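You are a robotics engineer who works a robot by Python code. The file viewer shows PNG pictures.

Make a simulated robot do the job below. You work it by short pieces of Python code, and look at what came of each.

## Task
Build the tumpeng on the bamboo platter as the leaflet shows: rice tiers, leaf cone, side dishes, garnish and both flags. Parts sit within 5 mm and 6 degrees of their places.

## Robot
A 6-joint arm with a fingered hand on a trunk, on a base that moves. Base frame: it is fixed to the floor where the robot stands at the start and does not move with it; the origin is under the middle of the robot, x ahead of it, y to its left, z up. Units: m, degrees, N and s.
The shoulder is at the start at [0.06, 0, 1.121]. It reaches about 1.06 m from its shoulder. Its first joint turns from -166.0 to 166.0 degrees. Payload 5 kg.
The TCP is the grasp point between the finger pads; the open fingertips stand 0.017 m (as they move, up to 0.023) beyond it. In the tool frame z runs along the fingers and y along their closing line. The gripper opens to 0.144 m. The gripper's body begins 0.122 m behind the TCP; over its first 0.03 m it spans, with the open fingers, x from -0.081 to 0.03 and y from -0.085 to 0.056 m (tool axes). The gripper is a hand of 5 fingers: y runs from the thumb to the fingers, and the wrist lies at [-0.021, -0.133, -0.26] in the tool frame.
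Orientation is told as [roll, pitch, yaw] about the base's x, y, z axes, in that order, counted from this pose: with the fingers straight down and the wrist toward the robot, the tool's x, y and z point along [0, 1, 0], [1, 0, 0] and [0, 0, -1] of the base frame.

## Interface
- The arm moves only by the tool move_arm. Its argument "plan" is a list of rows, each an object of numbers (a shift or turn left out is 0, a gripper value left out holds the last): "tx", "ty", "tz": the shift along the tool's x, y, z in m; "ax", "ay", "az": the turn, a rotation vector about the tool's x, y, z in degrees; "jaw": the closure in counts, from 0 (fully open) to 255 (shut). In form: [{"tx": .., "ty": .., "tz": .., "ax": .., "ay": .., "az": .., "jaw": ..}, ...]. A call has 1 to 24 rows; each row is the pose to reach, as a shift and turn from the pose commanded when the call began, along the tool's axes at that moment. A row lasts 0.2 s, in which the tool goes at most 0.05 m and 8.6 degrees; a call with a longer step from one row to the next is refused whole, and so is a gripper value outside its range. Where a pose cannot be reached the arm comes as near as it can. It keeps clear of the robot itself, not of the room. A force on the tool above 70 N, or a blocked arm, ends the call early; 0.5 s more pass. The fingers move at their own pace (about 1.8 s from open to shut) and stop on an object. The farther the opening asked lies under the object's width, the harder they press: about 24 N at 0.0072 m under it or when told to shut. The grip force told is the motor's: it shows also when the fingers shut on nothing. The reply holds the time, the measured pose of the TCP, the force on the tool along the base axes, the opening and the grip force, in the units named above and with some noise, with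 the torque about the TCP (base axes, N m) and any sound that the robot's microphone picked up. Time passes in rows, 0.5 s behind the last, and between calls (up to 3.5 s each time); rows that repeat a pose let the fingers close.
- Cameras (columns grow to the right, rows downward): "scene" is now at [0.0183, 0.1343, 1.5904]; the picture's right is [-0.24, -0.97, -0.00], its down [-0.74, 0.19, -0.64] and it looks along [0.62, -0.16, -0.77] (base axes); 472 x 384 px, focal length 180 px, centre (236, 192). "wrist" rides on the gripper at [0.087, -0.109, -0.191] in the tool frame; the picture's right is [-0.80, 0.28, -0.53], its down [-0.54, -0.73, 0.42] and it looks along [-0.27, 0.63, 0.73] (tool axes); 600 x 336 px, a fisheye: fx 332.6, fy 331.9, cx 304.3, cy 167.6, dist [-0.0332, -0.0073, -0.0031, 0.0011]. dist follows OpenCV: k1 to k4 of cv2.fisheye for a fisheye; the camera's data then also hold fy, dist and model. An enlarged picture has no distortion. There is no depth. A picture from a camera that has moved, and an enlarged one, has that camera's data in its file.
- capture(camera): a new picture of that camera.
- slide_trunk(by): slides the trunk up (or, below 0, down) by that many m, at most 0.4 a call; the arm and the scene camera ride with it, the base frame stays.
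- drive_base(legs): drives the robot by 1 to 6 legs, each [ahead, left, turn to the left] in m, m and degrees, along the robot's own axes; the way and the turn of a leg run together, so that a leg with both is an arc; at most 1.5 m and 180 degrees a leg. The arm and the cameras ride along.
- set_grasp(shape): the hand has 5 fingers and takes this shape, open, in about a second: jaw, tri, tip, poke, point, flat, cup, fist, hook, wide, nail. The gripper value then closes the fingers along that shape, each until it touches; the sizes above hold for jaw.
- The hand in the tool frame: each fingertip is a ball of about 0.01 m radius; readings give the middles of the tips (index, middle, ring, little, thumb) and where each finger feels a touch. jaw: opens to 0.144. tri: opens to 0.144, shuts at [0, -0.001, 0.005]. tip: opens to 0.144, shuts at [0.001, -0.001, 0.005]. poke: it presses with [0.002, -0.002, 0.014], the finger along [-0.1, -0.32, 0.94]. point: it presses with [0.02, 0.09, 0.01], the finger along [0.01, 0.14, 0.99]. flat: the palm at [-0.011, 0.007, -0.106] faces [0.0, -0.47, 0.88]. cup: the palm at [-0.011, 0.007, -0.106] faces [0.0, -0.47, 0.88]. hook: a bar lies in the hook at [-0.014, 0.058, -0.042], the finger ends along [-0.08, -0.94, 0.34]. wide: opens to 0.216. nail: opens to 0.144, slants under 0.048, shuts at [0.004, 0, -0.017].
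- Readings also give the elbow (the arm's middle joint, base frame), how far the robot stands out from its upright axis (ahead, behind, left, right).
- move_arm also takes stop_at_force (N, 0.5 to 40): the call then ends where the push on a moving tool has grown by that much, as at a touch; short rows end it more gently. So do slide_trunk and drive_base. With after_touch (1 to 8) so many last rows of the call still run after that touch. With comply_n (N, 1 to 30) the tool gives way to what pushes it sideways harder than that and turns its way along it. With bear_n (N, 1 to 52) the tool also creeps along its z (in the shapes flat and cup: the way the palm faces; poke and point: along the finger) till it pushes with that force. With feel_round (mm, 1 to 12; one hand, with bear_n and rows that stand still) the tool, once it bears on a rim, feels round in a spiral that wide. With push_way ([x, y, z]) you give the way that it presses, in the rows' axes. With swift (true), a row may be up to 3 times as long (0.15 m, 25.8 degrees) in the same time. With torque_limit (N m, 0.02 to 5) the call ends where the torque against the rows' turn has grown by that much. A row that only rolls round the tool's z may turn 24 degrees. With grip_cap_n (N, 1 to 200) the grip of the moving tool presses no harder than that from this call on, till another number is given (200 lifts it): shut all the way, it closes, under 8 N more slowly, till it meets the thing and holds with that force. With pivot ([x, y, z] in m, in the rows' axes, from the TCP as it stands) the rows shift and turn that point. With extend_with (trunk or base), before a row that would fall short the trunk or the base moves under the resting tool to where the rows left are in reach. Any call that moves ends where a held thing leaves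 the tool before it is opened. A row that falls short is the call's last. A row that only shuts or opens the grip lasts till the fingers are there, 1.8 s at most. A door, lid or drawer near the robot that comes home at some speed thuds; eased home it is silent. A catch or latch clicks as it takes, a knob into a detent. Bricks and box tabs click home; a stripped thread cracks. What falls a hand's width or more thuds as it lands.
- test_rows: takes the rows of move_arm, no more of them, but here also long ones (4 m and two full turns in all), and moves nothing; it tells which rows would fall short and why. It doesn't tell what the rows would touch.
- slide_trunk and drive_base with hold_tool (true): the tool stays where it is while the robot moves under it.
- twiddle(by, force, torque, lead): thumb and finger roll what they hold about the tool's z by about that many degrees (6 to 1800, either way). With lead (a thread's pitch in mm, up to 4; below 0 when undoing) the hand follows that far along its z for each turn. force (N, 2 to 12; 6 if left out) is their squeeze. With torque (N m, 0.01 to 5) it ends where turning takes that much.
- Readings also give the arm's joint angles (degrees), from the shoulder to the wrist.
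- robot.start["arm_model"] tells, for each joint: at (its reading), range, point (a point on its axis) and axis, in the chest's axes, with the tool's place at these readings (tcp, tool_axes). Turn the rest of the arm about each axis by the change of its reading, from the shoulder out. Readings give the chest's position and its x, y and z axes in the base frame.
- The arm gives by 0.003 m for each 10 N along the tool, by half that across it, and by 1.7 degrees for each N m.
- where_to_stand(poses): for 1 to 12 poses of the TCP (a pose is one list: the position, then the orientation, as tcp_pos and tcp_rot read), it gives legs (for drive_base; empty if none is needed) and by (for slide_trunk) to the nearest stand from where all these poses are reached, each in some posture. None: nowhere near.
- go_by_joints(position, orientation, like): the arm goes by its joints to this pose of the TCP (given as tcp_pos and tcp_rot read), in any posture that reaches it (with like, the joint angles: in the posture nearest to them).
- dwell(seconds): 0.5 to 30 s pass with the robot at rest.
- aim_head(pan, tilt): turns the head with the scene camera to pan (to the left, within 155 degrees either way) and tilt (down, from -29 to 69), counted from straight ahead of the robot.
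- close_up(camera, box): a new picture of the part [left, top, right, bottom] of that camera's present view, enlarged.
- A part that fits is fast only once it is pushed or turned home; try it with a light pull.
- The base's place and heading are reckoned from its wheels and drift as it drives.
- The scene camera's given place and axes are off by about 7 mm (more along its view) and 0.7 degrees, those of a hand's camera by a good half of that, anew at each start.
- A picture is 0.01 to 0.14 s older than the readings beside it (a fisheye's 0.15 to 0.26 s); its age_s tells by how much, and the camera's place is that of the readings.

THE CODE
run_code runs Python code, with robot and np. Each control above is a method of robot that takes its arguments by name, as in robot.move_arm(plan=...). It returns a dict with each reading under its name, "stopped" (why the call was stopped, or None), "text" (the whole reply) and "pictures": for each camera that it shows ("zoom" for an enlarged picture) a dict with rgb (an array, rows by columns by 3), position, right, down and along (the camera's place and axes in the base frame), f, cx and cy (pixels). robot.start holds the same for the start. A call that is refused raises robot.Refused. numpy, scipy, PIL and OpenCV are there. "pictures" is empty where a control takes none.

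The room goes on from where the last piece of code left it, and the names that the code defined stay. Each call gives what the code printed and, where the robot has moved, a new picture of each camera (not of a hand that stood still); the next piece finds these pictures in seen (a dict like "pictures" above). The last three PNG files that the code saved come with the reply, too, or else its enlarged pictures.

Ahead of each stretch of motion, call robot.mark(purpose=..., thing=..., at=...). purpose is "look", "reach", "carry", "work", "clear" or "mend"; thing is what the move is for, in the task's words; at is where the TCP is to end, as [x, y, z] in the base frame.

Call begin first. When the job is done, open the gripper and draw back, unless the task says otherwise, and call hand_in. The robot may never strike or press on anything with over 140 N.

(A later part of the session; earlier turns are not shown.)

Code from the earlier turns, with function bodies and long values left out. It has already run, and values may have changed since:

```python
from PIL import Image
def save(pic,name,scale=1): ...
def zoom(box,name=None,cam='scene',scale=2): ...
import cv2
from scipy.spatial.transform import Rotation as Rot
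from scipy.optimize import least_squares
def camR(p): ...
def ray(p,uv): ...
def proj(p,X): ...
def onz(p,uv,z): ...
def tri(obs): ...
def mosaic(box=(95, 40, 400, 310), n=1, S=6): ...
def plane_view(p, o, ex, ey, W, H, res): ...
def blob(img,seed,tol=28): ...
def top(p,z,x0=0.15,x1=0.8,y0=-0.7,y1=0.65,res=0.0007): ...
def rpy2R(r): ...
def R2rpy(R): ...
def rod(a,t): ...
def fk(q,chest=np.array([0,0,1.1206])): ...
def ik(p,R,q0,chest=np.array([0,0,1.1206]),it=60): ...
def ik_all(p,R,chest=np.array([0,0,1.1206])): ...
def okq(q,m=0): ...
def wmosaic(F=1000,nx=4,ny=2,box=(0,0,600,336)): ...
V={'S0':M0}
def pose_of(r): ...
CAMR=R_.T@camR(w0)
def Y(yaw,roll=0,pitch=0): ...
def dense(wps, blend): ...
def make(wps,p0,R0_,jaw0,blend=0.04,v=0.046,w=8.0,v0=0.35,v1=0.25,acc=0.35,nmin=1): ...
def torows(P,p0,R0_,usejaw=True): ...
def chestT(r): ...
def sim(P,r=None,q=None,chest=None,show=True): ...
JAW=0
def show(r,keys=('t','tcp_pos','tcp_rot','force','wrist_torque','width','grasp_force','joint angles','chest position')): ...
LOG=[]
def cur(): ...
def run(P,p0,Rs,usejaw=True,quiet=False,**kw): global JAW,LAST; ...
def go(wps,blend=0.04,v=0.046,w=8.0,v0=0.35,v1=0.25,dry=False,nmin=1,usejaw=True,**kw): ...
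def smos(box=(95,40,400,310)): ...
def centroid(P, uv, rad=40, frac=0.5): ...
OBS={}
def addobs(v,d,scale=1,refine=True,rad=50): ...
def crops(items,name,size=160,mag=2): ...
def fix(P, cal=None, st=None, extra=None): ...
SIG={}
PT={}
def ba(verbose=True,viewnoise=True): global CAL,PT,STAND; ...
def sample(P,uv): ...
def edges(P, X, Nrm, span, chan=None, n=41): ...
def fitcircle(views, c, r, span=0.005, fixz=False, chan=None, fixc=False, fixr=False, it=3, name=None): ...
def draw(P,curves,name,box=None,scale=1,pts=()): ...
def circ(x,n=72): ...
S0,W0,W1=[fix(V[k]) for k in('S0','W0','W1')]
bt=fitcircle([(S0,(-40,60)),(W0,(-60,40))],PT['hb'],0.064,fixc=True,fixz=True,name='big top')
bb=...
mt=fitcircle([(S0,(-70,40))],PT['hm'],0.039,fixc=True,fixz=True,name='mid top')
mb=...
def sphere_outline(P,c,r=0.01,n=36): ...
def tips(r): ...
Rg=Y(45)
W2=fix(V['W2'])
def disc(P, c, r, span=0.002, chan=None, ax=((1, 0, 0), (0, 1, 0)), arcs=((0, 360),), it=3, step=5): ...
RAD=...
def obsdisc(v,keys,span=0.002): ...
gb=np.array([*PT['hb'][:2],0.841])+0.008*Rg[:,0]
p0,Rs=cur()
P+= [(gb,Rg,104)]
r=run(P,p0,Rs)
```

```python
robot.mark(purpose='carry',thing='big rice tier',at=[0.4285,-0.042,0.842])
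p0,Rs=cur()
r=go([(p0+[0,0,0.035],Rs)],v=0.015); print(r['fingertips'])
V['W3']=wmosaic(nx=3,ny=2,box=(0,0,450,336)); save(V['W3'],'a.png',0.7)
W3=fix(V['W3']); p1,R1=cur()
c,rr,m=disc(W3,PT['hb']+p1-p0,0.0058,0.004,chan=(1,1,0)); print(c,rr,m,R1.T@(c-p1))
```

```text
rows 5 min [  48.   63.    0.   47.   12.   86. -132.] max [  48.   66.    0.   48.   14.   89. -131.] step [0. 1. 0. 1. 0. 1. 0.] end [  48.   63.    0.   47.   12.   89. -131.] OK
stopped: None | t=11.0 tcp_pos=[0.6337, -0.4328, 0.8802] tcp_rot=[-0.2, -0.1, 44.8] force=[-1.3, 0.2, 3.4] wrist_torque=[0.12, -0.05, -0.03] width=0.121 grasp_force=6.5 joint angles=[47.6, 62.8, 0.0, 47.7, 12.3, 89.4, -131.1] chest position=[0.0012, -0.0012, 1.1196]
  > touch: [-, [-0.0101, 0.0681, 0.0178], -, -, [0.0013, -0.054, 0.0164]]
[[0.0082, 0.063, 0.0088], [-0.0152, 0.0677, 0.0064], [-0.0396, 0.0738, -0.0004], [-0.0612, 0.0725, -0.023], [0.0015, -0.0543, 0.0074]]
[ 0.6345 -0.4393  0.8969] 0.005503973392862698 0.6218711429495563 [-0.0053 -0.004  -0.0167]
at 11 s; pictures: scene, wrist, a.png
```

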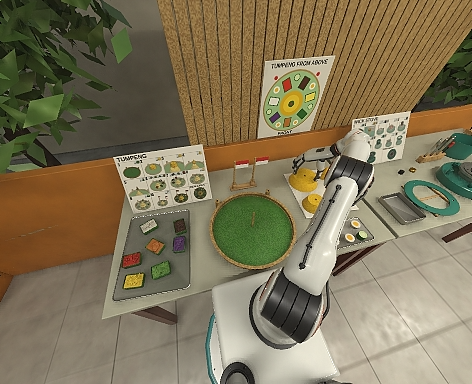

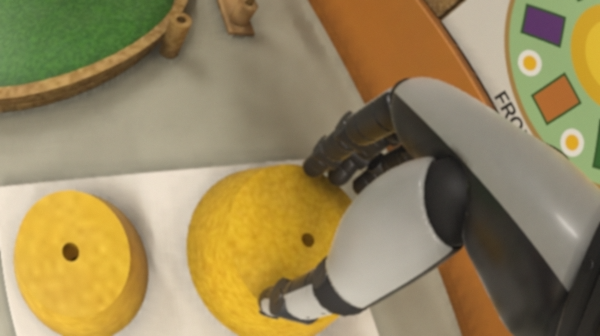

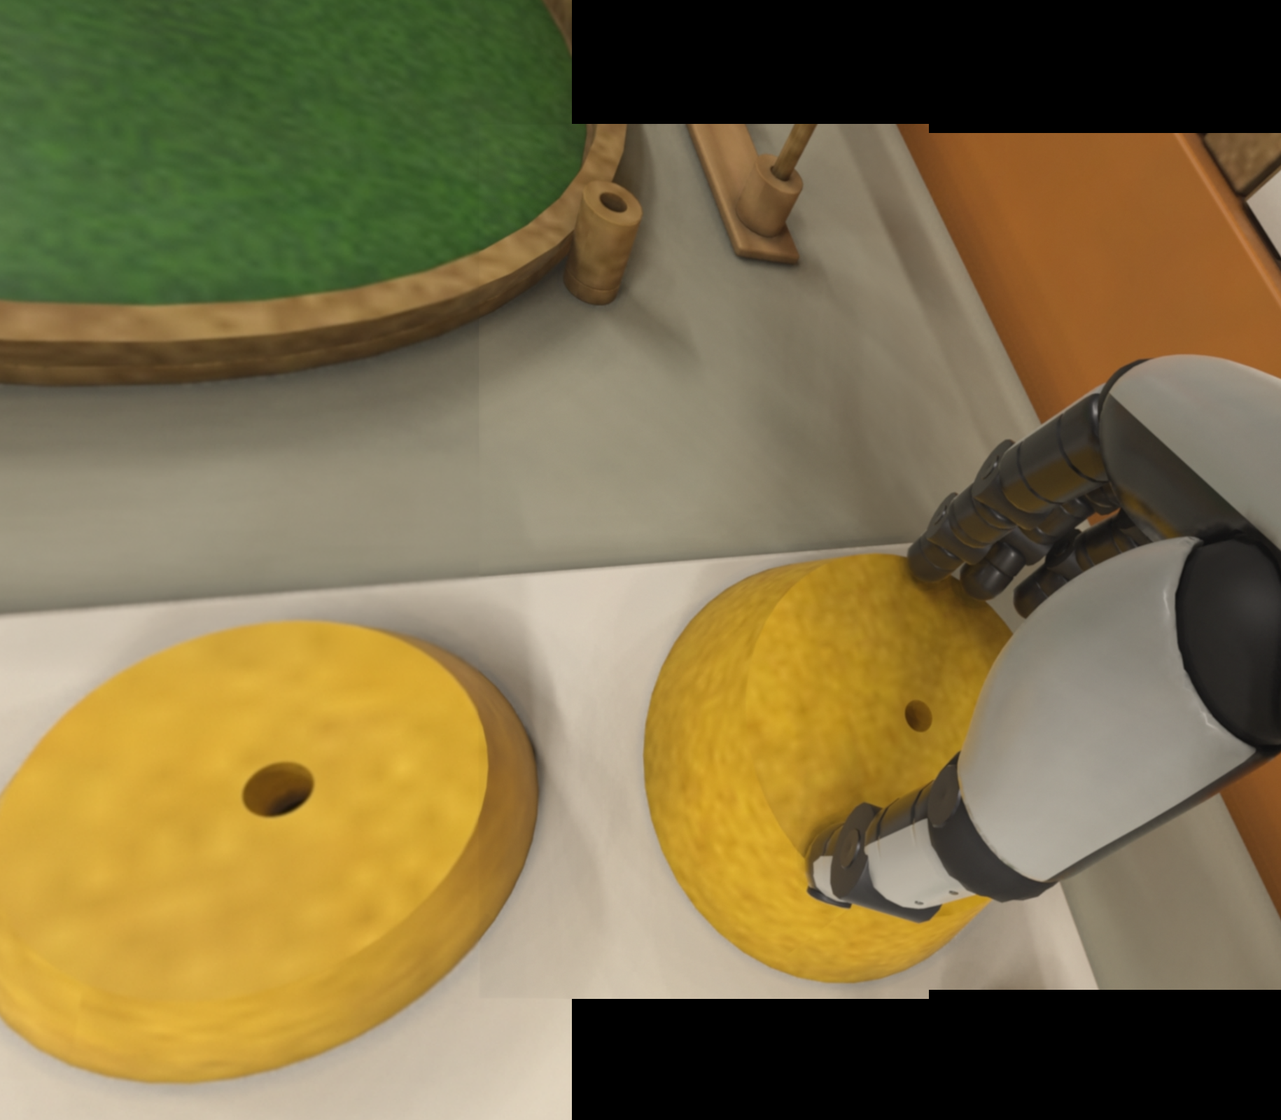

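```python
print(r['text'])
u=np.array([[918,716]])/0.7
c0=onz(W3,u,PT['hb'][2])[0]; c,rr,m=disc(W3,c0,0.0058,0.002,chan=(1,1,0)); print(c,rr,m,c-PT['hb'])
hb2=c
zz=zoom([280,150,345,203],'b.png')
draw(W3,[circ([*c,0.066]),circ([*c[:2],c[2]-0.05,0.085])],'a.png',scale=1.5)
for (tgt,rd,cam) in LOG: print(tgt[0],rd['tcp_pos'],np.array(rd['tcp_pos'])-tgt[0],rd['chest position'])
```

```text
t: 11.0
tcp_pos: [0.6337, -0.4328, 0.8802]
tcp_rot: [-0.2, -0.1, 44.8]
force: [-1.3, 0.2, 3.4]
wrist_torque: [0.12, -0.05, -0.03]
width: 0.121
grasp_force: 6.5
shape: wide
fingertips: [[0.0082, 0.063, 0.0088], [-0.0152, 0.0677, 0.0064], [-0.0396, 0.0738, -0.0004], [-0.0612, 0.0725, -0.023], [0.0015, -0.0543, 0.0074]]
touch: [-, [-0.0101, 0.0681, 0.0178], -, -, [0.0013, -0.054, 0.0164]]
joint angles: [47.6, 62.8, 0.0, 47.7, 12.3, 89.4, -131.1]
elbow: [0.283, -0.2472, 1.246]
joints allow a turn about the tool's z of: [70.0, -10.0]
trunk travel left (down, up): [-0.53, 0.06]
robot x, y, heading: [-0.0009, 0.0021, 0.2]
stands out: [0.743, 0.319, 0.319, 0.603]
chest position: [0.0012, -0.0012, 1.1196]
chest axes: [[1.0, -0.0001, -0.001], [0.0001, 1.0, 0.0011], [0.001, -0.0011, 1.0]]
head pan, tilt: [-14.1, 50.2]
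[ 0.6505 -0.434   0.8587] 0.005896268909458726 0.03798426604627574 [0.0127 0.0034 0.    ]
[ 0.33 -0.41  1.04] [0.332, -0.4097, 1.0387] [ 0.002   0.0003 -0.0013] [0.0004, -0.0016, 1.1207]
[ 0.6313 -0.4318  0.907 ] [0.6298, -0.4317, 0.9086] [-0.0015  0.0001  0.0016] [0.0015, -0.0012, 1.1195]
[ 0.6321 -0.4318  0.841 ] [0.635, -0.432, 0.842] [ 0.0029 -0.0002  0.001 ] [0.001, -0.0011, 1.1196]
[ 0.635 -0.432  0.877] [0.6337, -0.4328, 0.8802] [-0.0013 -0.0008  0.0032] [0.0012, -0.0012, 1.1196]
at 11 s; pictures: b.png, a.png
```

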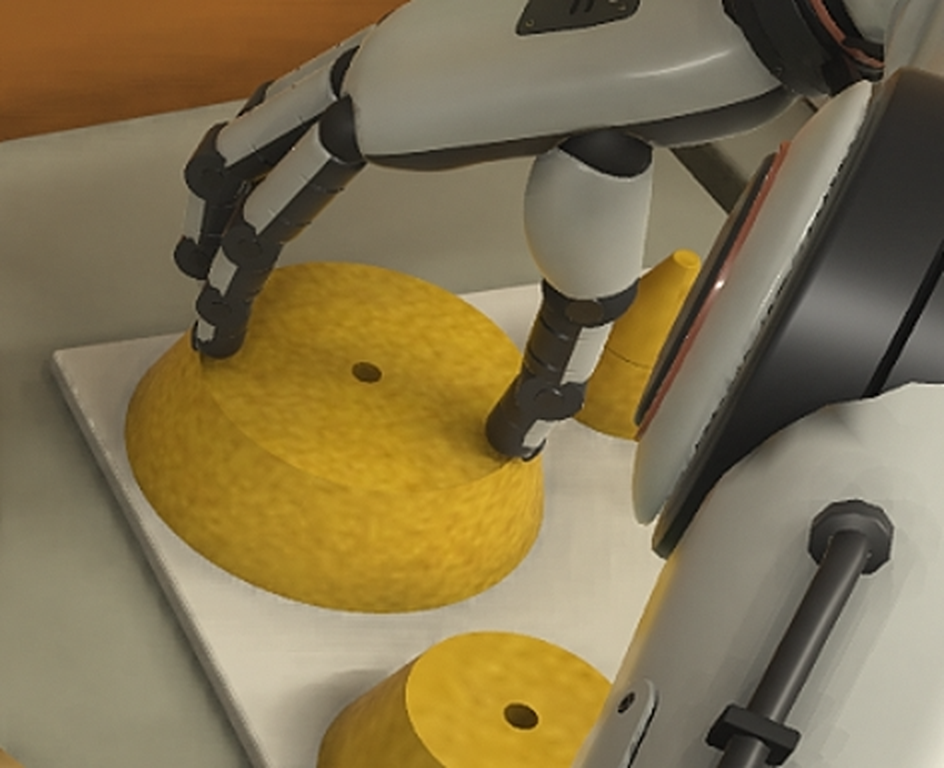

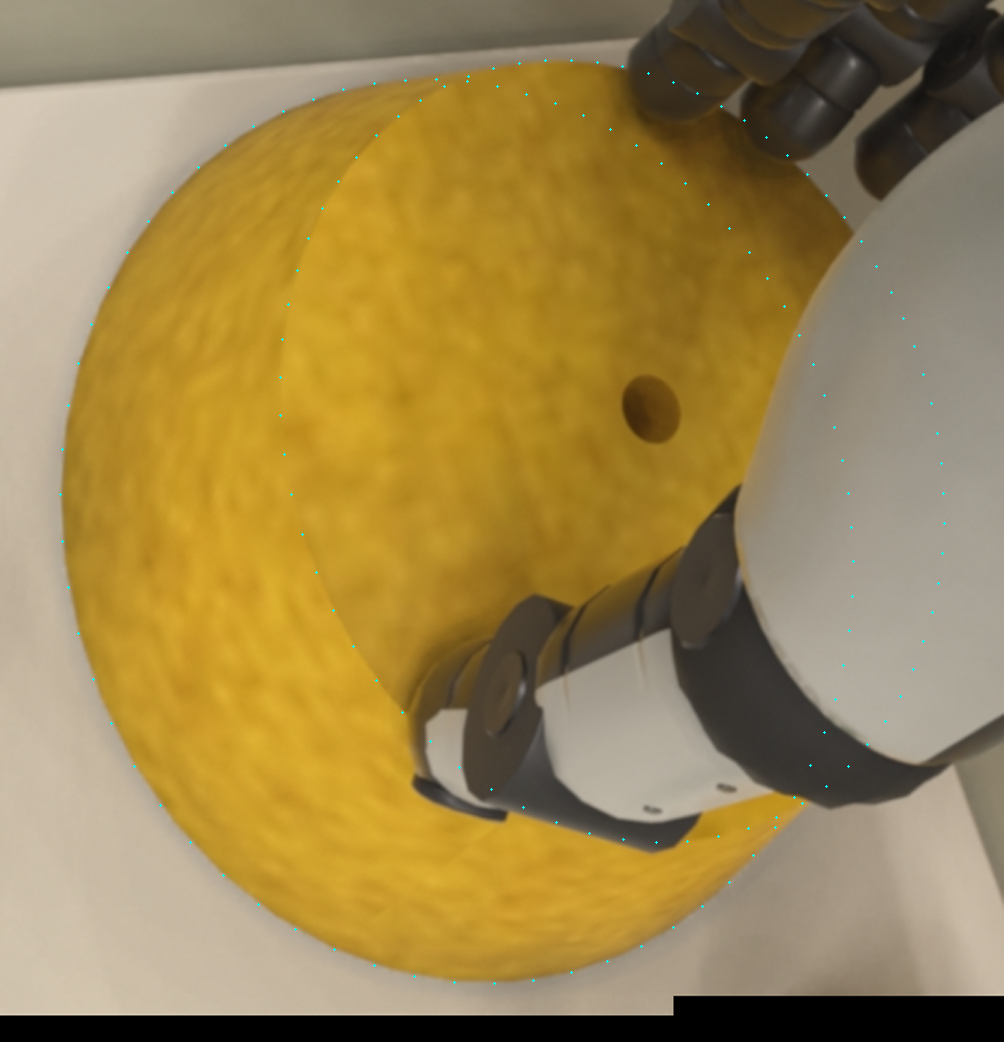

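```python
hb2=np.array([0.6505,-0.434,0.862])
gb=np.array([*hb2[:2],0.834])+0.010*Rg[:,0]-0.002*Rg[:,1]
robot.mark(purpose='mend',thing='big rice tier',at=gb.tolist())
p0,Rs=cur()
up=p0+[0,0,0.006]
P=[(p0+[0,0,0.003],Rs,36)]+make([(np.r_[gb[:2],up[2]],Rg,36)],p0+[0,0,0.003],Rs,36,v=0.008,nmin=3)
P+=make([(gb,Rg,40)],P[-1][0],Rg,36,v=0.025)
r=run(P,p0,Rs); print(r['fingertips'])
```

```text
stopped: None | t=14.0 tcp_pos=[0.6427, -0.4276, 0.8308] tcp_rot=[-0.1, -0.3, 45.1] force=[0.5, -1.3, 0.1] wrist_torque=[-0.02, 0.0, 0.0] width=0.1807 grasp_force=0.1 joint angles=[46.9, 67.4, 0.0, 46.2, 14.4, 86.0, -131.4] chest position=[0.0015, -0.0012, 1.1195]
[[0.0088, 0.1004, -0.0093], [-0.0163, 0.1012, -0.0077], [-0.0388, 0.1024, -0.0129], [-0.0615, 0.0989, -0.0412], [0.0012, -0.0998, -0.0075]]
at 14 s; pictures: scene, wrist
```

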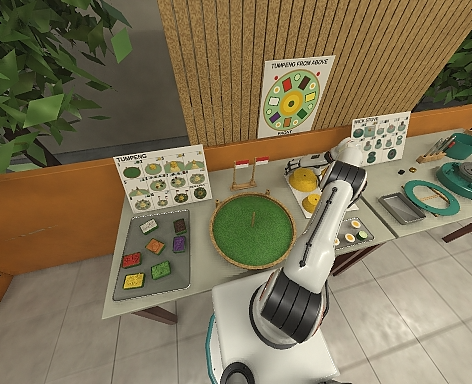

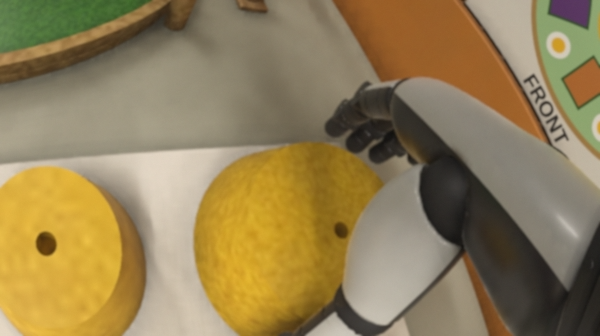

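```python
r=robot.move_arm(plan=[dict(jaw=255)]); LAST=r; JAW=255; print(r['text'])
```

```text
t: 15.9
tcp_pos: [0.6415, -0.4277, 0.8325]
tcp_rot: [-0.1, 0.2, 44.9]
force: [-2.5, 0.8, 4.4]
mean force: [-0.11, 0.12, 0.57]
wrist_torque: [-0.26, 0.25, -0.04]
width: 0.1472
grasp_force: 23.9
shape: wide
fingertips: [[0.0093, 0.0798, 0.0048], [-0.0161, 0.0817, 0.005], [-0.0385, 0.0768, 0.0006], [-0.0614, 0.0765, -0.0251], [0.0013, -0.0861, 0.0008]]
touch: [[0.0071, 0.0726, 0.007], [-0.014, 0.077, 0.008], -, -, [-0.0008, -0.079, 0.0033]]
joint angles: [46.8, 67.2, 0.0, 46.2, 14.0, 85.9, -131.0]
elbow: [0.2927, -0.2494, 1.2216]
joints allow a turn about the tool's z of: [70.0, -10.0]
trunk travel left (down, up): [-0.53, 0.06]
robot x, y, heading: [-0.0009, 0.0021, 0.2]
stands out: [0.754, 0.319, 0.319, 0.598]
chest position: [0.0012, -0.001, 1.1196]
chest axes: [[1.0, -0.0001, -0.001], [0.0001, 1.0, 0.001], [0.001, -0.001, 1.0]]
head pan, tilt: [-14.1, 50.2]
at 16 s; pictures: scene, wrist
```

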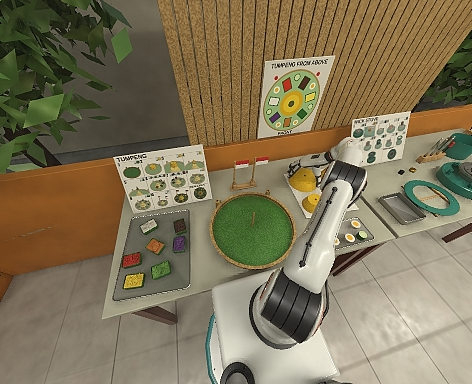

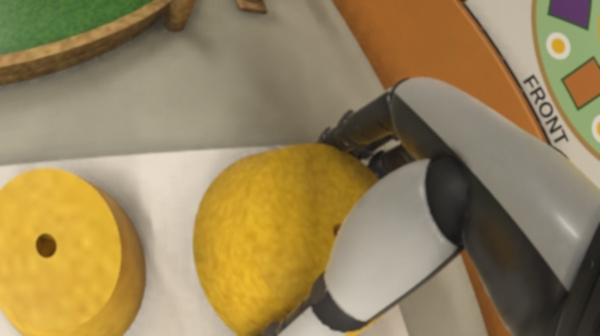

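```python
robot.mark(purpose='carry',thing='big rice tier',at=[0.4285,-0.042,0.835])
r=robot.move_arm(plan=[dict(tz=-0.002*i) for i in (1,2,3,4,5,5,5)]); LAST=r; print(r['text'])
```

```text
t: 17.6
tcp_pos: [0.6406, -0.4274, 0.8388]
tcp_rot: [-0.2, -0.1, 44.9]
force: [-0.9, 0.6, -7.5]
mean force: [-0.19, 0.28, -7.21]
wrist_torque: [-0.03, 0.05, -0.02]
width: 0.1361
grasp_force: 24.6
shape: wide
fingertips: [[0.0088, 0.0779, 0.0067], [-0.0161, 0.0821, 0.0046], [-0.0385, 0.0746, 0.0007], [-0.0614, 0.0765, -0.0251], [0.0013, -0.0839, 0.0014]]
touch: [[0.0072, 0.071, 0.0066], [-0.0143, 0.0755, 0.0082], [-0.0366, 0.0672, 0.0032], -, [-0.0006, -0.0755, 0.0052]]
joint angles: [46.9, 66.4, 0.0, 46.8, 14.1, 86.3, -131.2]
elbow: [0.293, -0.2479, 1.2262]
joints allow a turn about the tool's z of: [70.0, -10.0]
trunk travel left (down, up): [-0.53, 0.06]
robot x, y, heading: [-0.0009, 0.0021, 0.2]
stands out: [0.753, 0.319, 0.319, 0.599]
chest position: [0.0019, -0.0015, 1.1195]
chest axes: [[1.0, 0.0001, -0.0016], [-0.0001, 1.0, 0.0014], [0.0016, -0.0014, 1.0]]
head pan, tilt: [-14.1, 50.2]
at 18 s; pictures: scene, wrist
```

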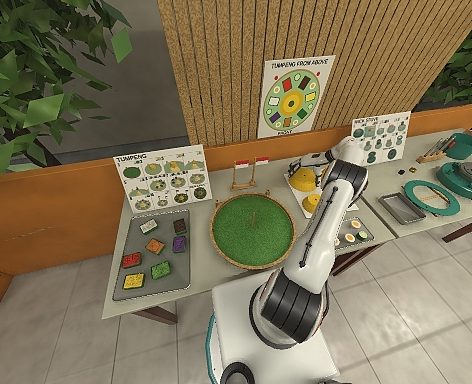

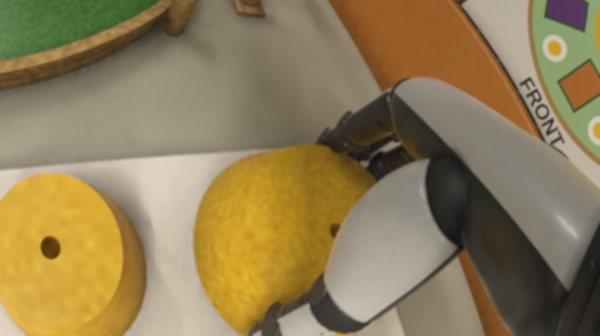

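```python
def fitbody(specs,c,tilt=(0,0),span=0.004,it=4,free=(0,1,2,3,4),prior=None,verbose=True):
    # specs: (picture, dz, radius, arcs[, chan]) circles of a round body about centre c; fits x,y,z,rx,ry
    x=np.r_[c,np.radians(tilt)].astype(float); free=list(free); xs=x.copy()
    for k in range(it):
        Rb=Rot.from_rotvec([x[3],x[4],0]).as_matrix(); E=[]
        for sp in specs:
            P,dz,r,arcs=sp[:4]; chan=sp[4] if len(sp)>4 else None
            a=np.radians(np.concatenate([np.arange(a0,a1,2.5 if r>0.01 else 6) for a0,a1 in arcs])); N=np.c_[np.cos(a),np.sin(a),0*a]@Rb.T
            uv,g=edges(P,x[:3]+dz*Rb[:,2]+N*r,N,min(span,0.5*r)/(1+0.8*k),chan); E.append((P,dz,r,ray(P,uv[g>0.3*np.median(g)])))
        def res(y):
            xx=x.copy();xx[free]=y; Rb=Rot.from_rotvec([xx[3],xx[4],0]).as_matrix(); o=[]
            for P,dz,r,d in E:
                cc=xx[:3]+dz*Rb[:,2]; X=P['position']+d*((cc-P['position'])@Rb[:,2]/(d@Rb[:,2]))[:,None]
                o.append(np.linalg.norm(X-cc,axis=1)-r)
            if prior is not None: o.append((xx-xs)/np.array(prior)*0.0003)
            return np.concatenate(o)
        s=least_squares(res,x[free],loss='cauchy',f_scale=0.0003,x_scale=1e-3); x[free]=s.x
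    if verbose: print('body',x[:3].round(4),'tilt',np.degrees(x[3:]).round(2),'mad %.2f'%(1e3*np.median(np.abs(s.fun))))
    return x
def bcirc(x,dz,r,n=72):
    Rb=Rot.from_rotvec([x[3],x[4],0]).as_matrix(); a=np.linspace(0,2*np.pi,n,endpoint=False)
    return x[:3]+(np.c_[r*np.cos(a),r*np.sin(a),dz+0*a])@Rb.T
xb0=fitbody([(W3,0,0.066,[(100,190)]),(W3,-0.05,0.085,[(120,215)]),(W3,0,0.0059,[(0,360)],(1,1,0))],hb2*[1,1,0]+[0,0,0.8587])
V['W4']=wmosaic(nx=2,ny=2,box=(150,100,420,336)); W4=fix(V['W4'])
V['S4']=smos((275,155,353,218)); S4=fix(V['S4'])
xb=fitbody([(W4,0,0.066,[(90,190)]),(W4,-0.05,0.085,[(120,200)]),(S4,-0.05,0.085,[(80,200)]),(S4,0,0.0059,[(0,360)],(1,1,0))],xb0[:3]+[-0.001,-0.001,0.003])
draw(W4,[bcirc(xb,0,.066),bcirc(xb,-.05,.085),bcirc(xb,0,.0059,12)],'a.png',scale=1.3)
draw(S4,[bcirc(xb,0,.066),bcirc(xb,-.05,.085),bcirc(xb,0,.0059,12)],'b.png',scale=4)
```

```text
body [ 0.6509 -0.434   0.8582] tilt [-0.02  0.01] mad 0.06
body [ 0.6495 -0.4336  0.8588] tilt [ 2.46 -2.32] mad 0.31
at 18 s; pictures: a.png, b.png
```

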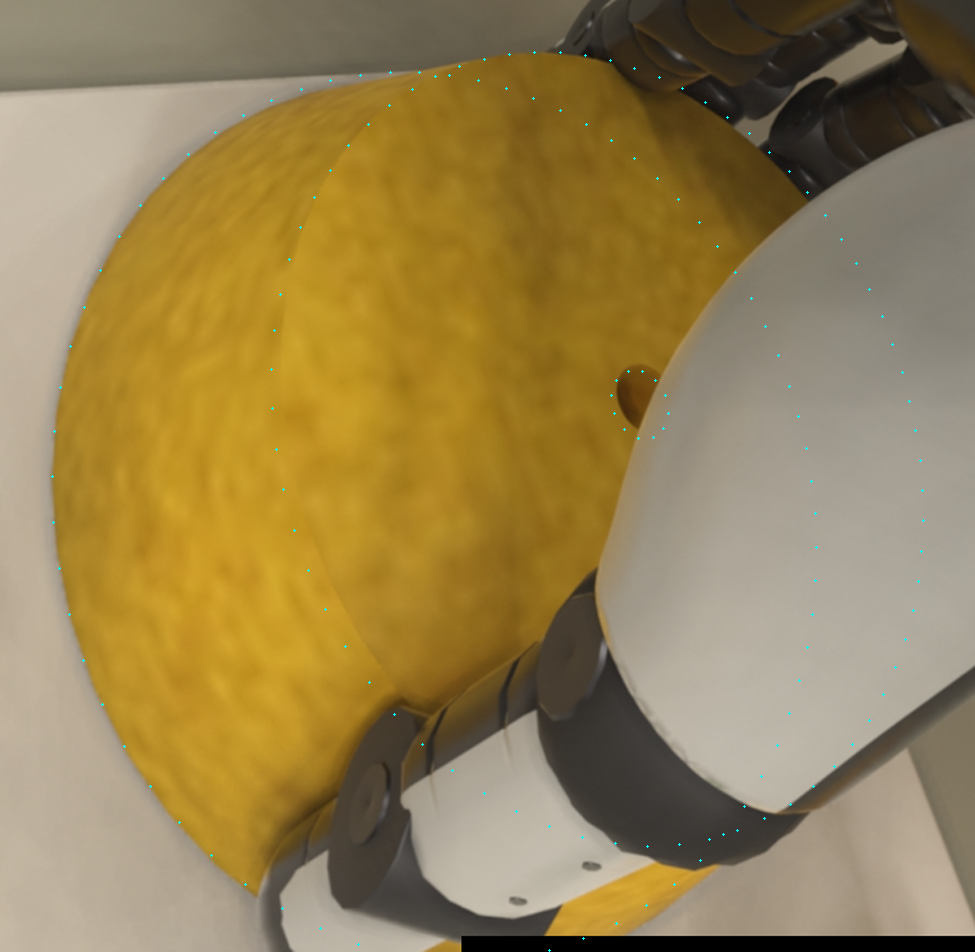

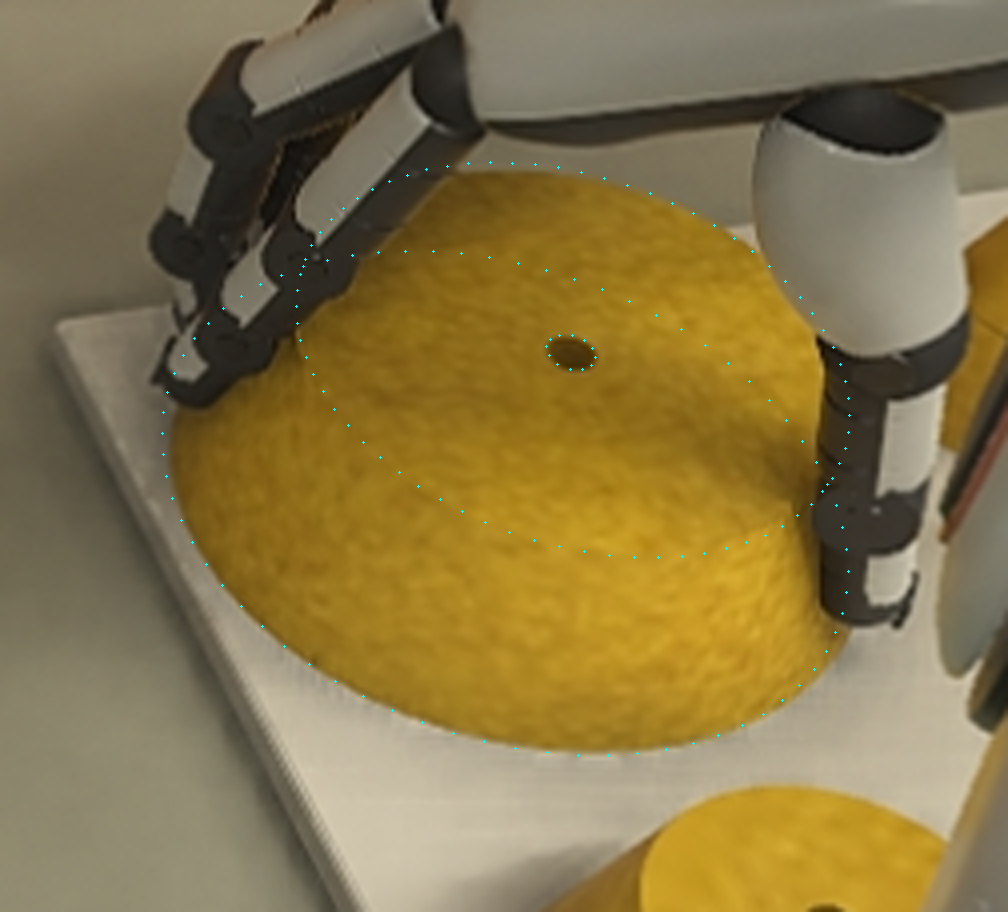

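```python
print('ref scene',disc(S4,PT['hm'],0.0058,0.002,chan=(1,1,0)),PT['hm'])
V['W4']=wmosaic(nx=3,ny=2,box=(0,100,420,336)); W4=fix(V['W4'])
print('ref wrist',disc(W4,PT['hm'],0.0058,0.002,chan=(1,1,0)))
print('ref wrist W3',disc(W3,PT['hm'],0.0058,0.002,chan=(1,1,0)))
WS=[(W4,0,0.066,[(20,85)],(1,1,0)),(W4,0,0.066,[(100,200)],(-1,-1,0)),(W4,-0.05,0.085,[(115,200)],(0,0,1)),(W4,0,0.0059,[(70,200)],(1,1,0))]
SS=[(S4,-0.05,0.085,[(90,215)],(0,0,1)),(S4,0,0.066,[(-55,10)],(0,0,1)),(S4,0,0.0059,[(0,360)],(1,1,0))]
xw=fitbody(WS,xb0[:3]+[-0.001,-0.001,0.002],span=0.003)
xs=fitbody(SS,xb0[:3]+[-0.001,-0.001,0.002],span=0.003)
xb=fitbody(WS+SS,xb0[:3]+[-0.001,-0.001,0.002],span=0.003)
draw(W4,[bcirc(xb,0,.066),bcirc(xb,-.05,.085),bcirc(xb,0,.0059,12)],'a.png',scale=1.3)
draw(S4,[bcirc(xb,0,.066),bcirc(xb,-.05,.085),bcirc(xb,0,.0059,12)],'b.png',scale=4)
```

```text
ref scene (array([ 0.4753, -0.4028,  0.8587]), np.float64(0.005790652845284445), np.float64(0.15417658710562823)) [ 0.4752 -0.4029  0.8587]
ref wrist (array([ 0.476 , -0.4024,  0.8587]), np.float64(0.005935881304056064), np.float64(0.015532873365157063))
ref wrist W3 (array([ 0.4781, -0.4021,  0.8587]), np.float64(0.00586951255046723), np.float64(0.03489070676705079))
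body [ 0.6499 -0.433   0.8602] tilt [ 0.91 -0.82] mad 0.12
body [ 0.6529 -0.437   0.8542] tilt [ 0.34 -0.24] mad 0.34
body [ 0.6502 -0.434   0.858 ] tilt [ 1.56 -0.28] mad 0.38
at 18 s; pictures: a.png, b.png
```

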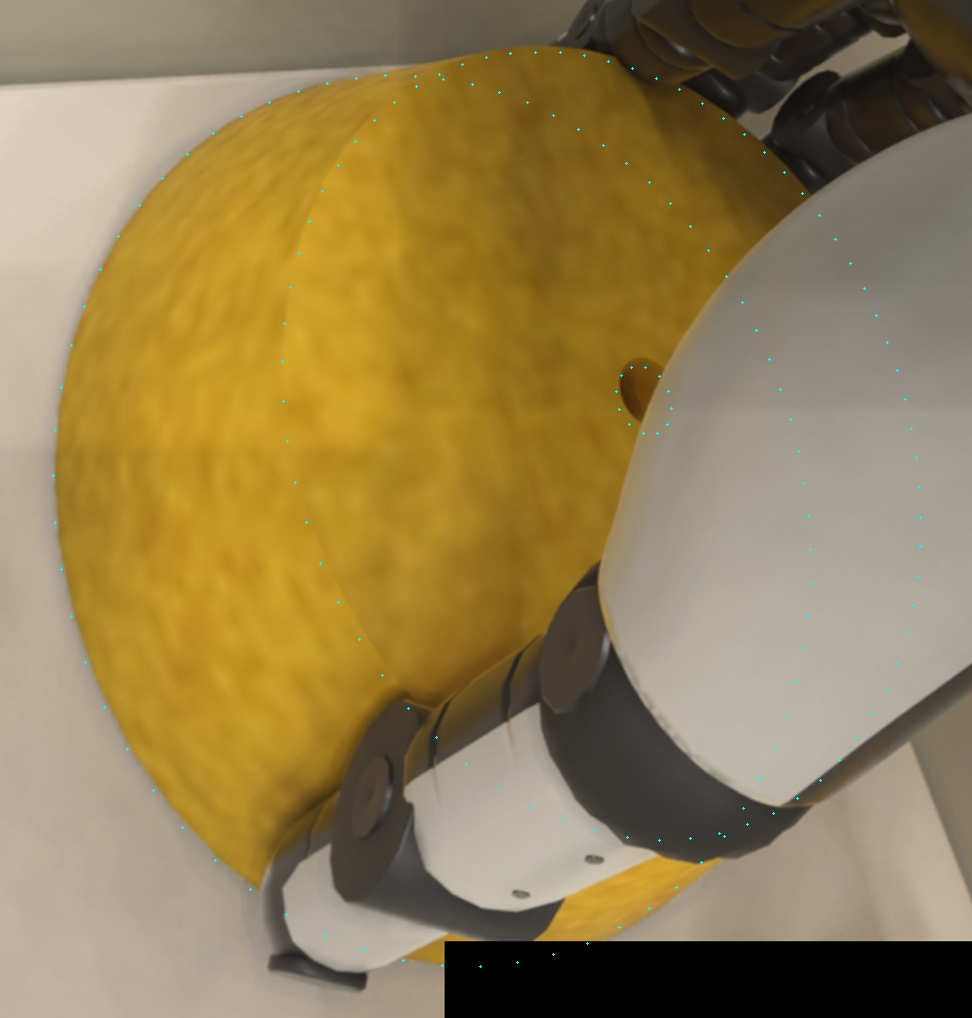

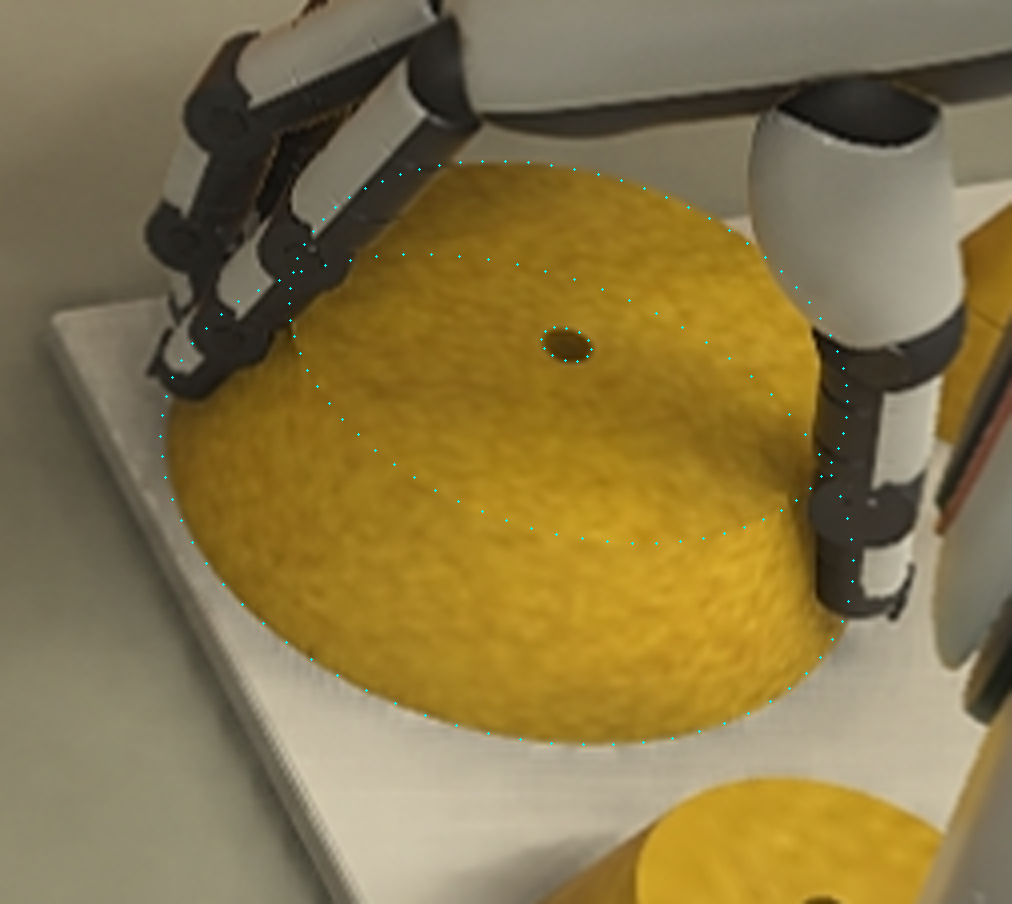

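```python
r=robot.move_arm(plan=[dict(tz=-0.002*i) for i in (1,2,3,4,4,4)]); LAST=r; print(r['text'])
V['W5']=wmosaic(nx=3,ny=2,box=(0,100,420,336)); W5=fix(V['W5'])
print('ref wrist',disc(W5,PT['hm'],0.0058,0.002,chan=(1,1,0)))
WS=[(W5,0,0.066,[(20,85)],(1,1,0)),(W5,0,0.066,[(100,200)],(-1,-1,0)),(W5,-0.05,0.085,[(115,200)],(0,0,1)),(W5,0,0.0059,[(70,200)],(1,1,0))]
xw=fitbody(WS,xw[:3]+[0,0,0.004],span=0.005)
draw(W5,[bcirc(xw,0,.066),bcirc(xw,-.05,.085),bcirc(xw,0,.0059,12)],'a.png',scale=1.3)
```

```text
t: 18.9
tcp_pos: [0.6422, -0.4262, 0.8465]
tcp_rot: [-0.1, -0.1, 44.9]
force: [0.9, 0.1, -5.6]
mean force: [0.31, 0.56, -5.8]
wrist_torque: [-0.01, 0.08, 0.03]
width: 0.1369
grasp_force: 24.4
shape: wide
fingertips: [[0.0093, 0.0732, 0.0057], [-0.0172, 0.0776, 0.006], [-0.038, 0.0715, 0.0007], [-0.0611, 0.0703, -0.0226], [-0.0011, -0.0815, 0.0036]]
touch: [[0.0074, 0.0668, 0.0092], [-0.0134, 0.071, 0.0077], -, -, [-0.0035, -0.074, 0.0037]]
joint angles: [46.8, 65.7, 0.0, 46.9, 13.7, 86.9, -131.0]
elbow: [0.2943, -0.2466, 1.2306]
joints allow a turn about the tool's z of: [70.0, -10.0]
trunk travel left (down, up): [-0.53, 0.06]
robot x, y, heading: [-0.0009, 0.0021, 0.2]
stands out: [0.749, 0.319, 0.319, 0.598]
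chest position: [0.0019, -0.0014, 1.1195]
chest axes: [[1.0, 0.0, -0.0016], [0.0, 1.0, 0.0014], [0.0016, -0.0014, 1.0]]
head pan, tilt: [-14.1, 50.2]
ref wrist (array([ 0.4778, -0.4036,  0.8587]), np.float64(0.005877760885783533), np.float64(0.016294610712771183))
body [ 0.653  -0.436   0.8578] tilt [ 0.75 -0.91] mad 0.17
at 19 s; pictures: scene, wrist, a.png
```

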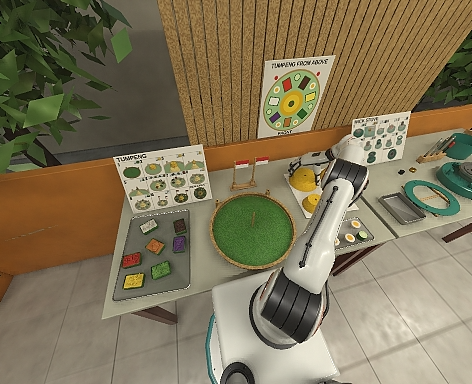

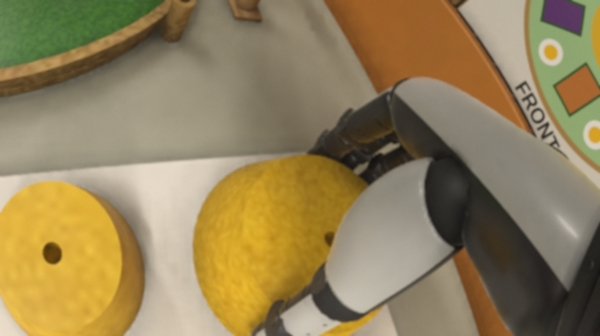

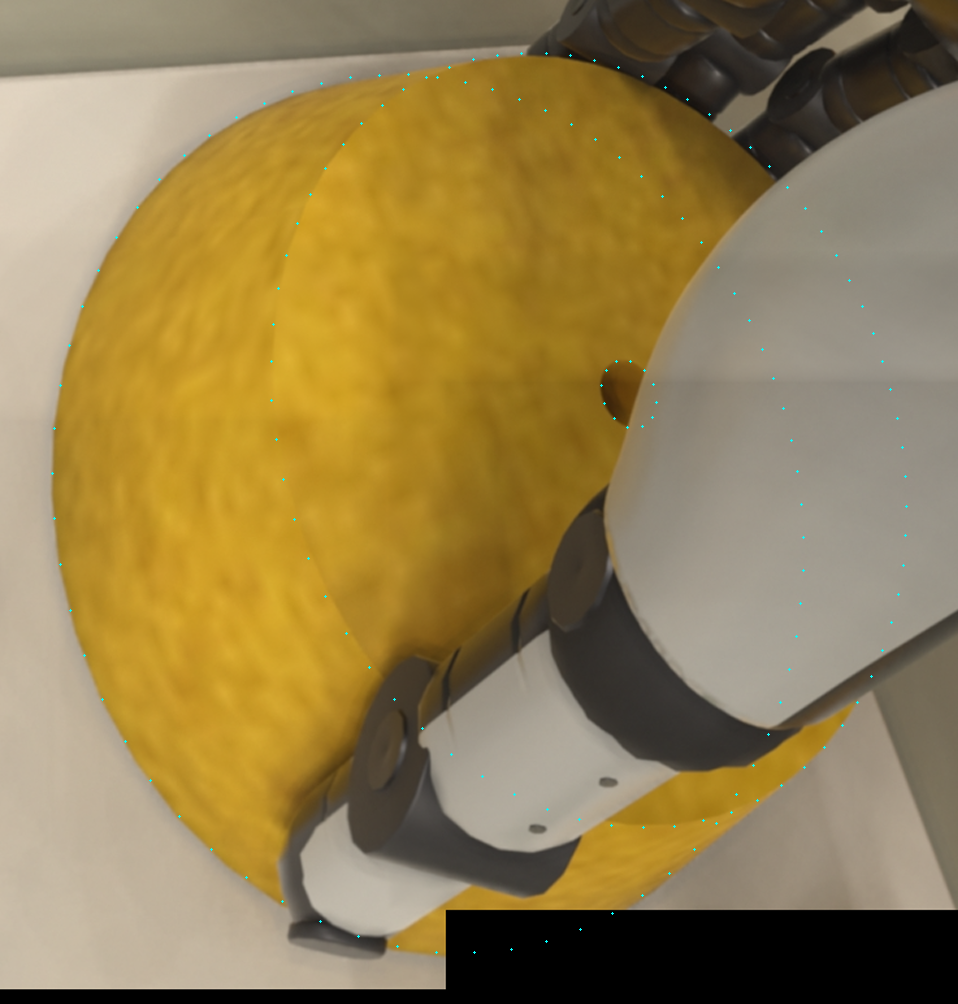

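```python
for (tgt,rd,cam) in LOG:
    p,R=pose_of(rd); print(R.T@(cam['position']-p),np.degrees(Rot.from_matrix(CAMR.T@R.T@camR(cam)).as_rotvec()),cam['age_s'])
S0,W0,W1,W2=[fix(V[k]) for k in('S0','W0','W1','W2')]
def gridcrop(P,box,scale,step=10):
    l,t,r_,b=box; im=cv2.resize(P['rgb'][t:b,l:r_],None,fx=scale,fy=scale,interpolation=cv2.INTER_CUBIC)
    for x in range((l//step+1)*step,r_,step):
        cv2.line(im,(int((x-l)*scale),0),(int((x-l)*scale),8),(0,255,255),1); cv2.putText(im,str(x),(int((x-l)*scale)-14,20),0,0.35,(0,255,255),1)
    for y in range((t//step+1)*step,b,step):
        cv2.line(im,(0,int((y-t)*scale)),(8,int((y-t)*scale)),(0,255,255),1); cv2.putText(im,str(y),(10,int((y-t)*scale)+4),0,0.35,(0,255,255),1)
    return im
Image.fromarray(np.hstack([gridcrop(S0,(1235,1030,1305,1100),8),gridcrop(W0,(1090,435,1160,505),8),gridcrop(S0,(1105,775,1175,845),8)])).save('a.png')
Image.fromarray(top(S0,0.8087,0.38,0.86,-0.72,-0.25,0.0005)).save('b.png')
```

```text
Traceback (most recent call last):
  File "code28", line 3, in <module>
    p,R=pose_of(rd); print(R.T@(cam['position']-p),np.degrees(Rot.from_matrix(CAMR.T@R.T@camR(cam)).as_rotvec()),cam['age_s'])
                                ~~~^^^^^^^^^^^^
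KeyError: 'position'
at 19 s; pictures: none, as the robot has not moved
```

```python
for v,rd in (('W1',LOG[0][1]),('W2',LOG[1][1]),('W3',LOG[3][1]),('W5',LAST)):
    p,R=pose_of(rd); cam=V[v]; print(R.T@(cam['position']-p),np.degrees(Rot.from_matrix(CAMR.T@R.T@camR(cam)).as_rotvec()))
S0,W0,W1,W2=[fix(V[k]) for k in('S0','W0','W1','W2')]
def gridcrop(P,box,scale,step=10):
    l,t,r_,b=box; im=cv2.resize(P['rgb'][t:b,l:r_],None,fx=scale,fy=scale,interpolation=cv2.INTER_CUBIC)
    for x in range((l//step+1)*step,r_,step):
        cv2.line(im,(int((x-l)*scale),0),(int((x-l)*scale),8),(0,255,255),1); cv2.putText(im,str(x),(int((x-l)*scale)-14,20),0,0.35,(0,255,255),1)
    for y in range((t//step+1)*step,b,step):
        cv2.line(im,(0,int((y-t)*scale)),(8,int((y-t)*scale)),(0,255,255),1); cv2.putText(im,str(y),(10,int((y-t)*scale)+4),0,0.35,(0,255,255),1)
    return im
Image.fromarray(np.hstack([gridcrop(S0,(1235,1030,1305,1100),8),gridcrop(W0,(1090,435,1160,505),8),gridcrop(S0,(1105,775,1175,845),8)])).save('a.png')
Image.fromarray(top(S0,0.8087,0.38,0.86,-0.72,-0.25,0.0005)).save('b.png')
```

```text
[ 0.0873 -0.1088 -0.1906] [ 0.0222 -0.0553 -0.154 ]
[ 0.0879 -0.108  -0.1905] [ 0.0756 -0.0704 -0.1332]
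[ 0.0869 -0.1065 -0.1905] [ 0.0837 -0.0056 -0.1878]
[ 0.0855 -0.108  -0.1899] [ 0.1912 -0.1548 -0.2235]
at 19 s; pictures: a.png, b.png
```

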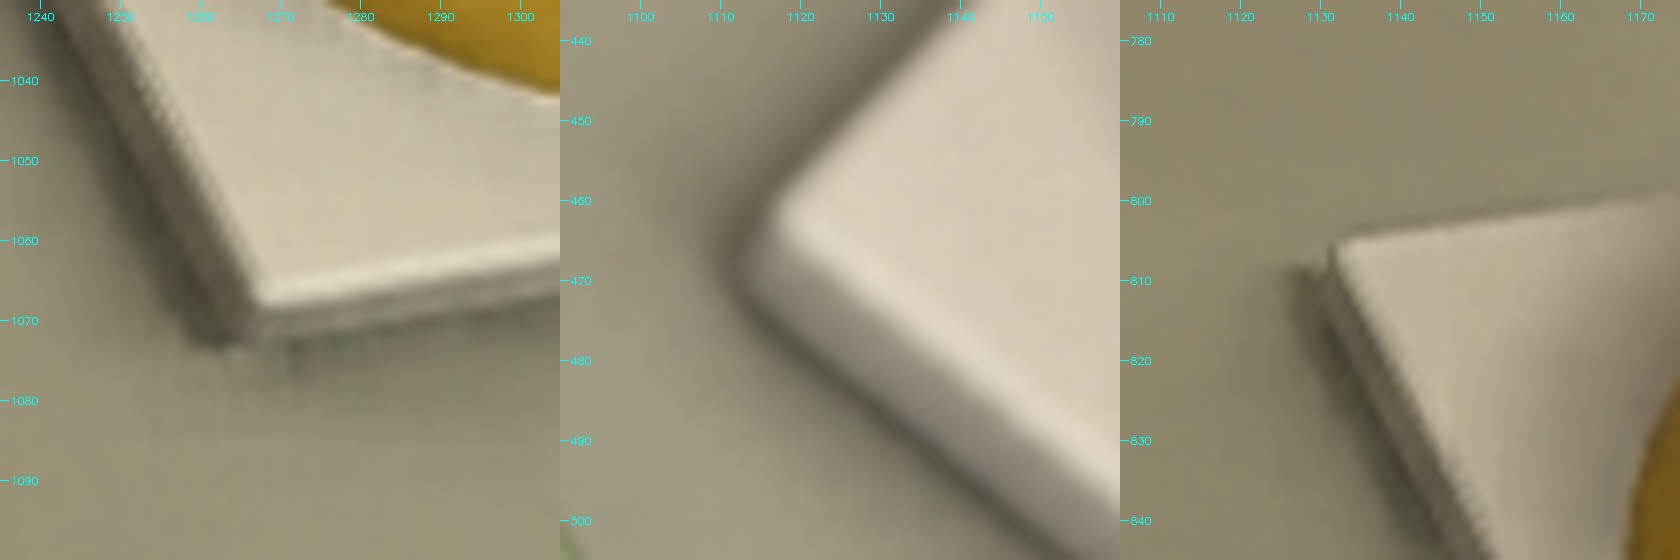

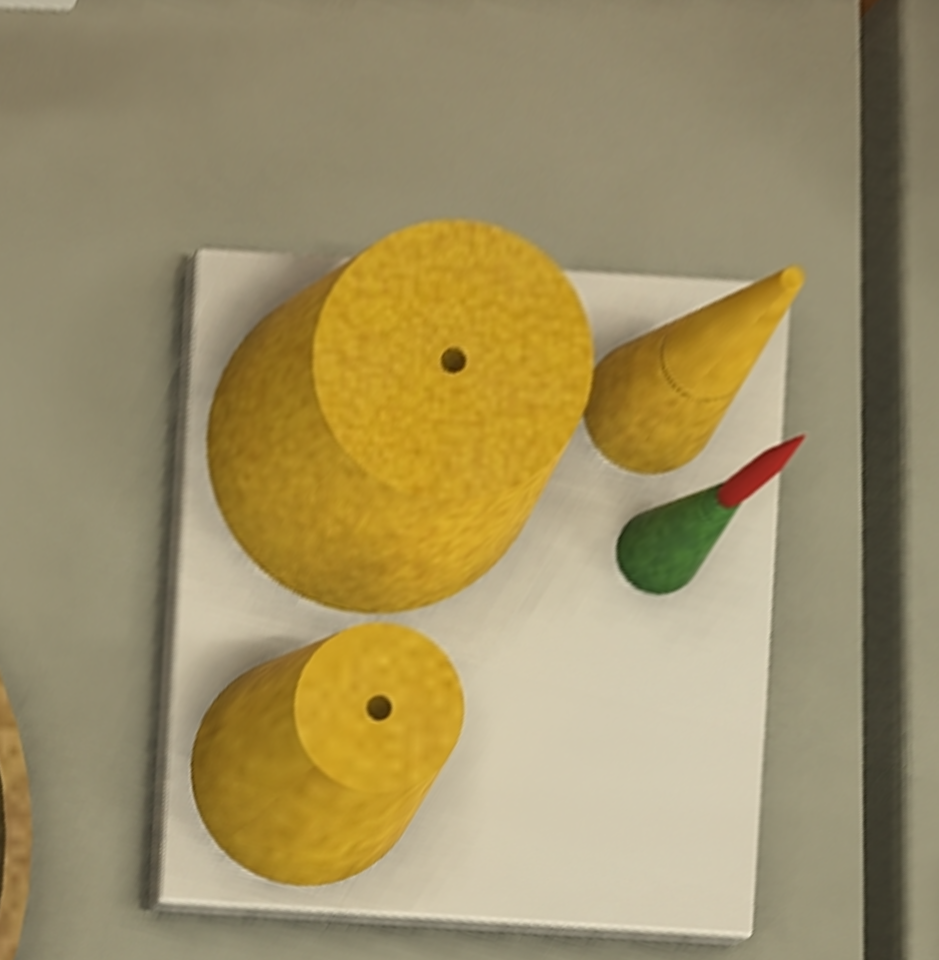

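```python
ct=tri([(S0,(1267.3,1067)),(W0,(1117,462))]); print(ct)
for P,u in((S0,(1266,1072.5)),(W0,(1112.5,470.5))):
    s=least_squares(lambda h:proj(P,ct[0]-[0,0,h[0]])[0]-u,[0.008]); print('thick',s.x,s.fun)
cb=onz(S0,(1132.5,805.5),0.8087)[0]; print('far corner',cb)
V['W5']=wmosaic(); W5=fix(V['W5']); W3=fix(V['W3'])
for nm,P in(('W3',W3),('W5',W5)):
    print(nm,'hm',disc(P,PT['hm'],0.0058,0.003,chan=(1,1,0))[0]-PT['hm'],'sR',disc(P,PT['sR'],0.0054,0.003,chan=(1,1,0))[0]-PT['sR'])
V['S5']=smos((275,155,353,218)); S5=fix(V['S5']); print('scene hm',disc(S5,PT['hm'],0.0058,0.002,chan=(1,1,0))[0]-PT['hm']); print(disc(S5,[0.651,-0.434,0.8587],0.0058,0.003,chan=(1,1,0)))
save(S5,'a.png',3); save(W5,'b.png',0.6)
```

```text
(array([ 0.411 , -0.3303,  0.8069]), [np.float64(0.3), np.float64(0.3)])
thick [0.0072] [-1.2707 -0.686 ]
thick [0.0083] [-0.1035 -0.0603]
far corner [ 0.7355 -0.3494  0.8087]
W3 hm [0.0029 0.0008 0.    ] sR [0.0032 0.0014 0.    ]
W5 hm [ 0.0027 -0.0008  0.    ] sR [ 0.0016 -0.0012  0.    ]
scene hm [0.0003 0.     0.    ]
(array([ 0.6503, -0.4354,  0.8587]), np.float64(0.0056183139485108695), np.float64(0.1871993738557804))
at 19 s; pictures: a.png, b.png
```

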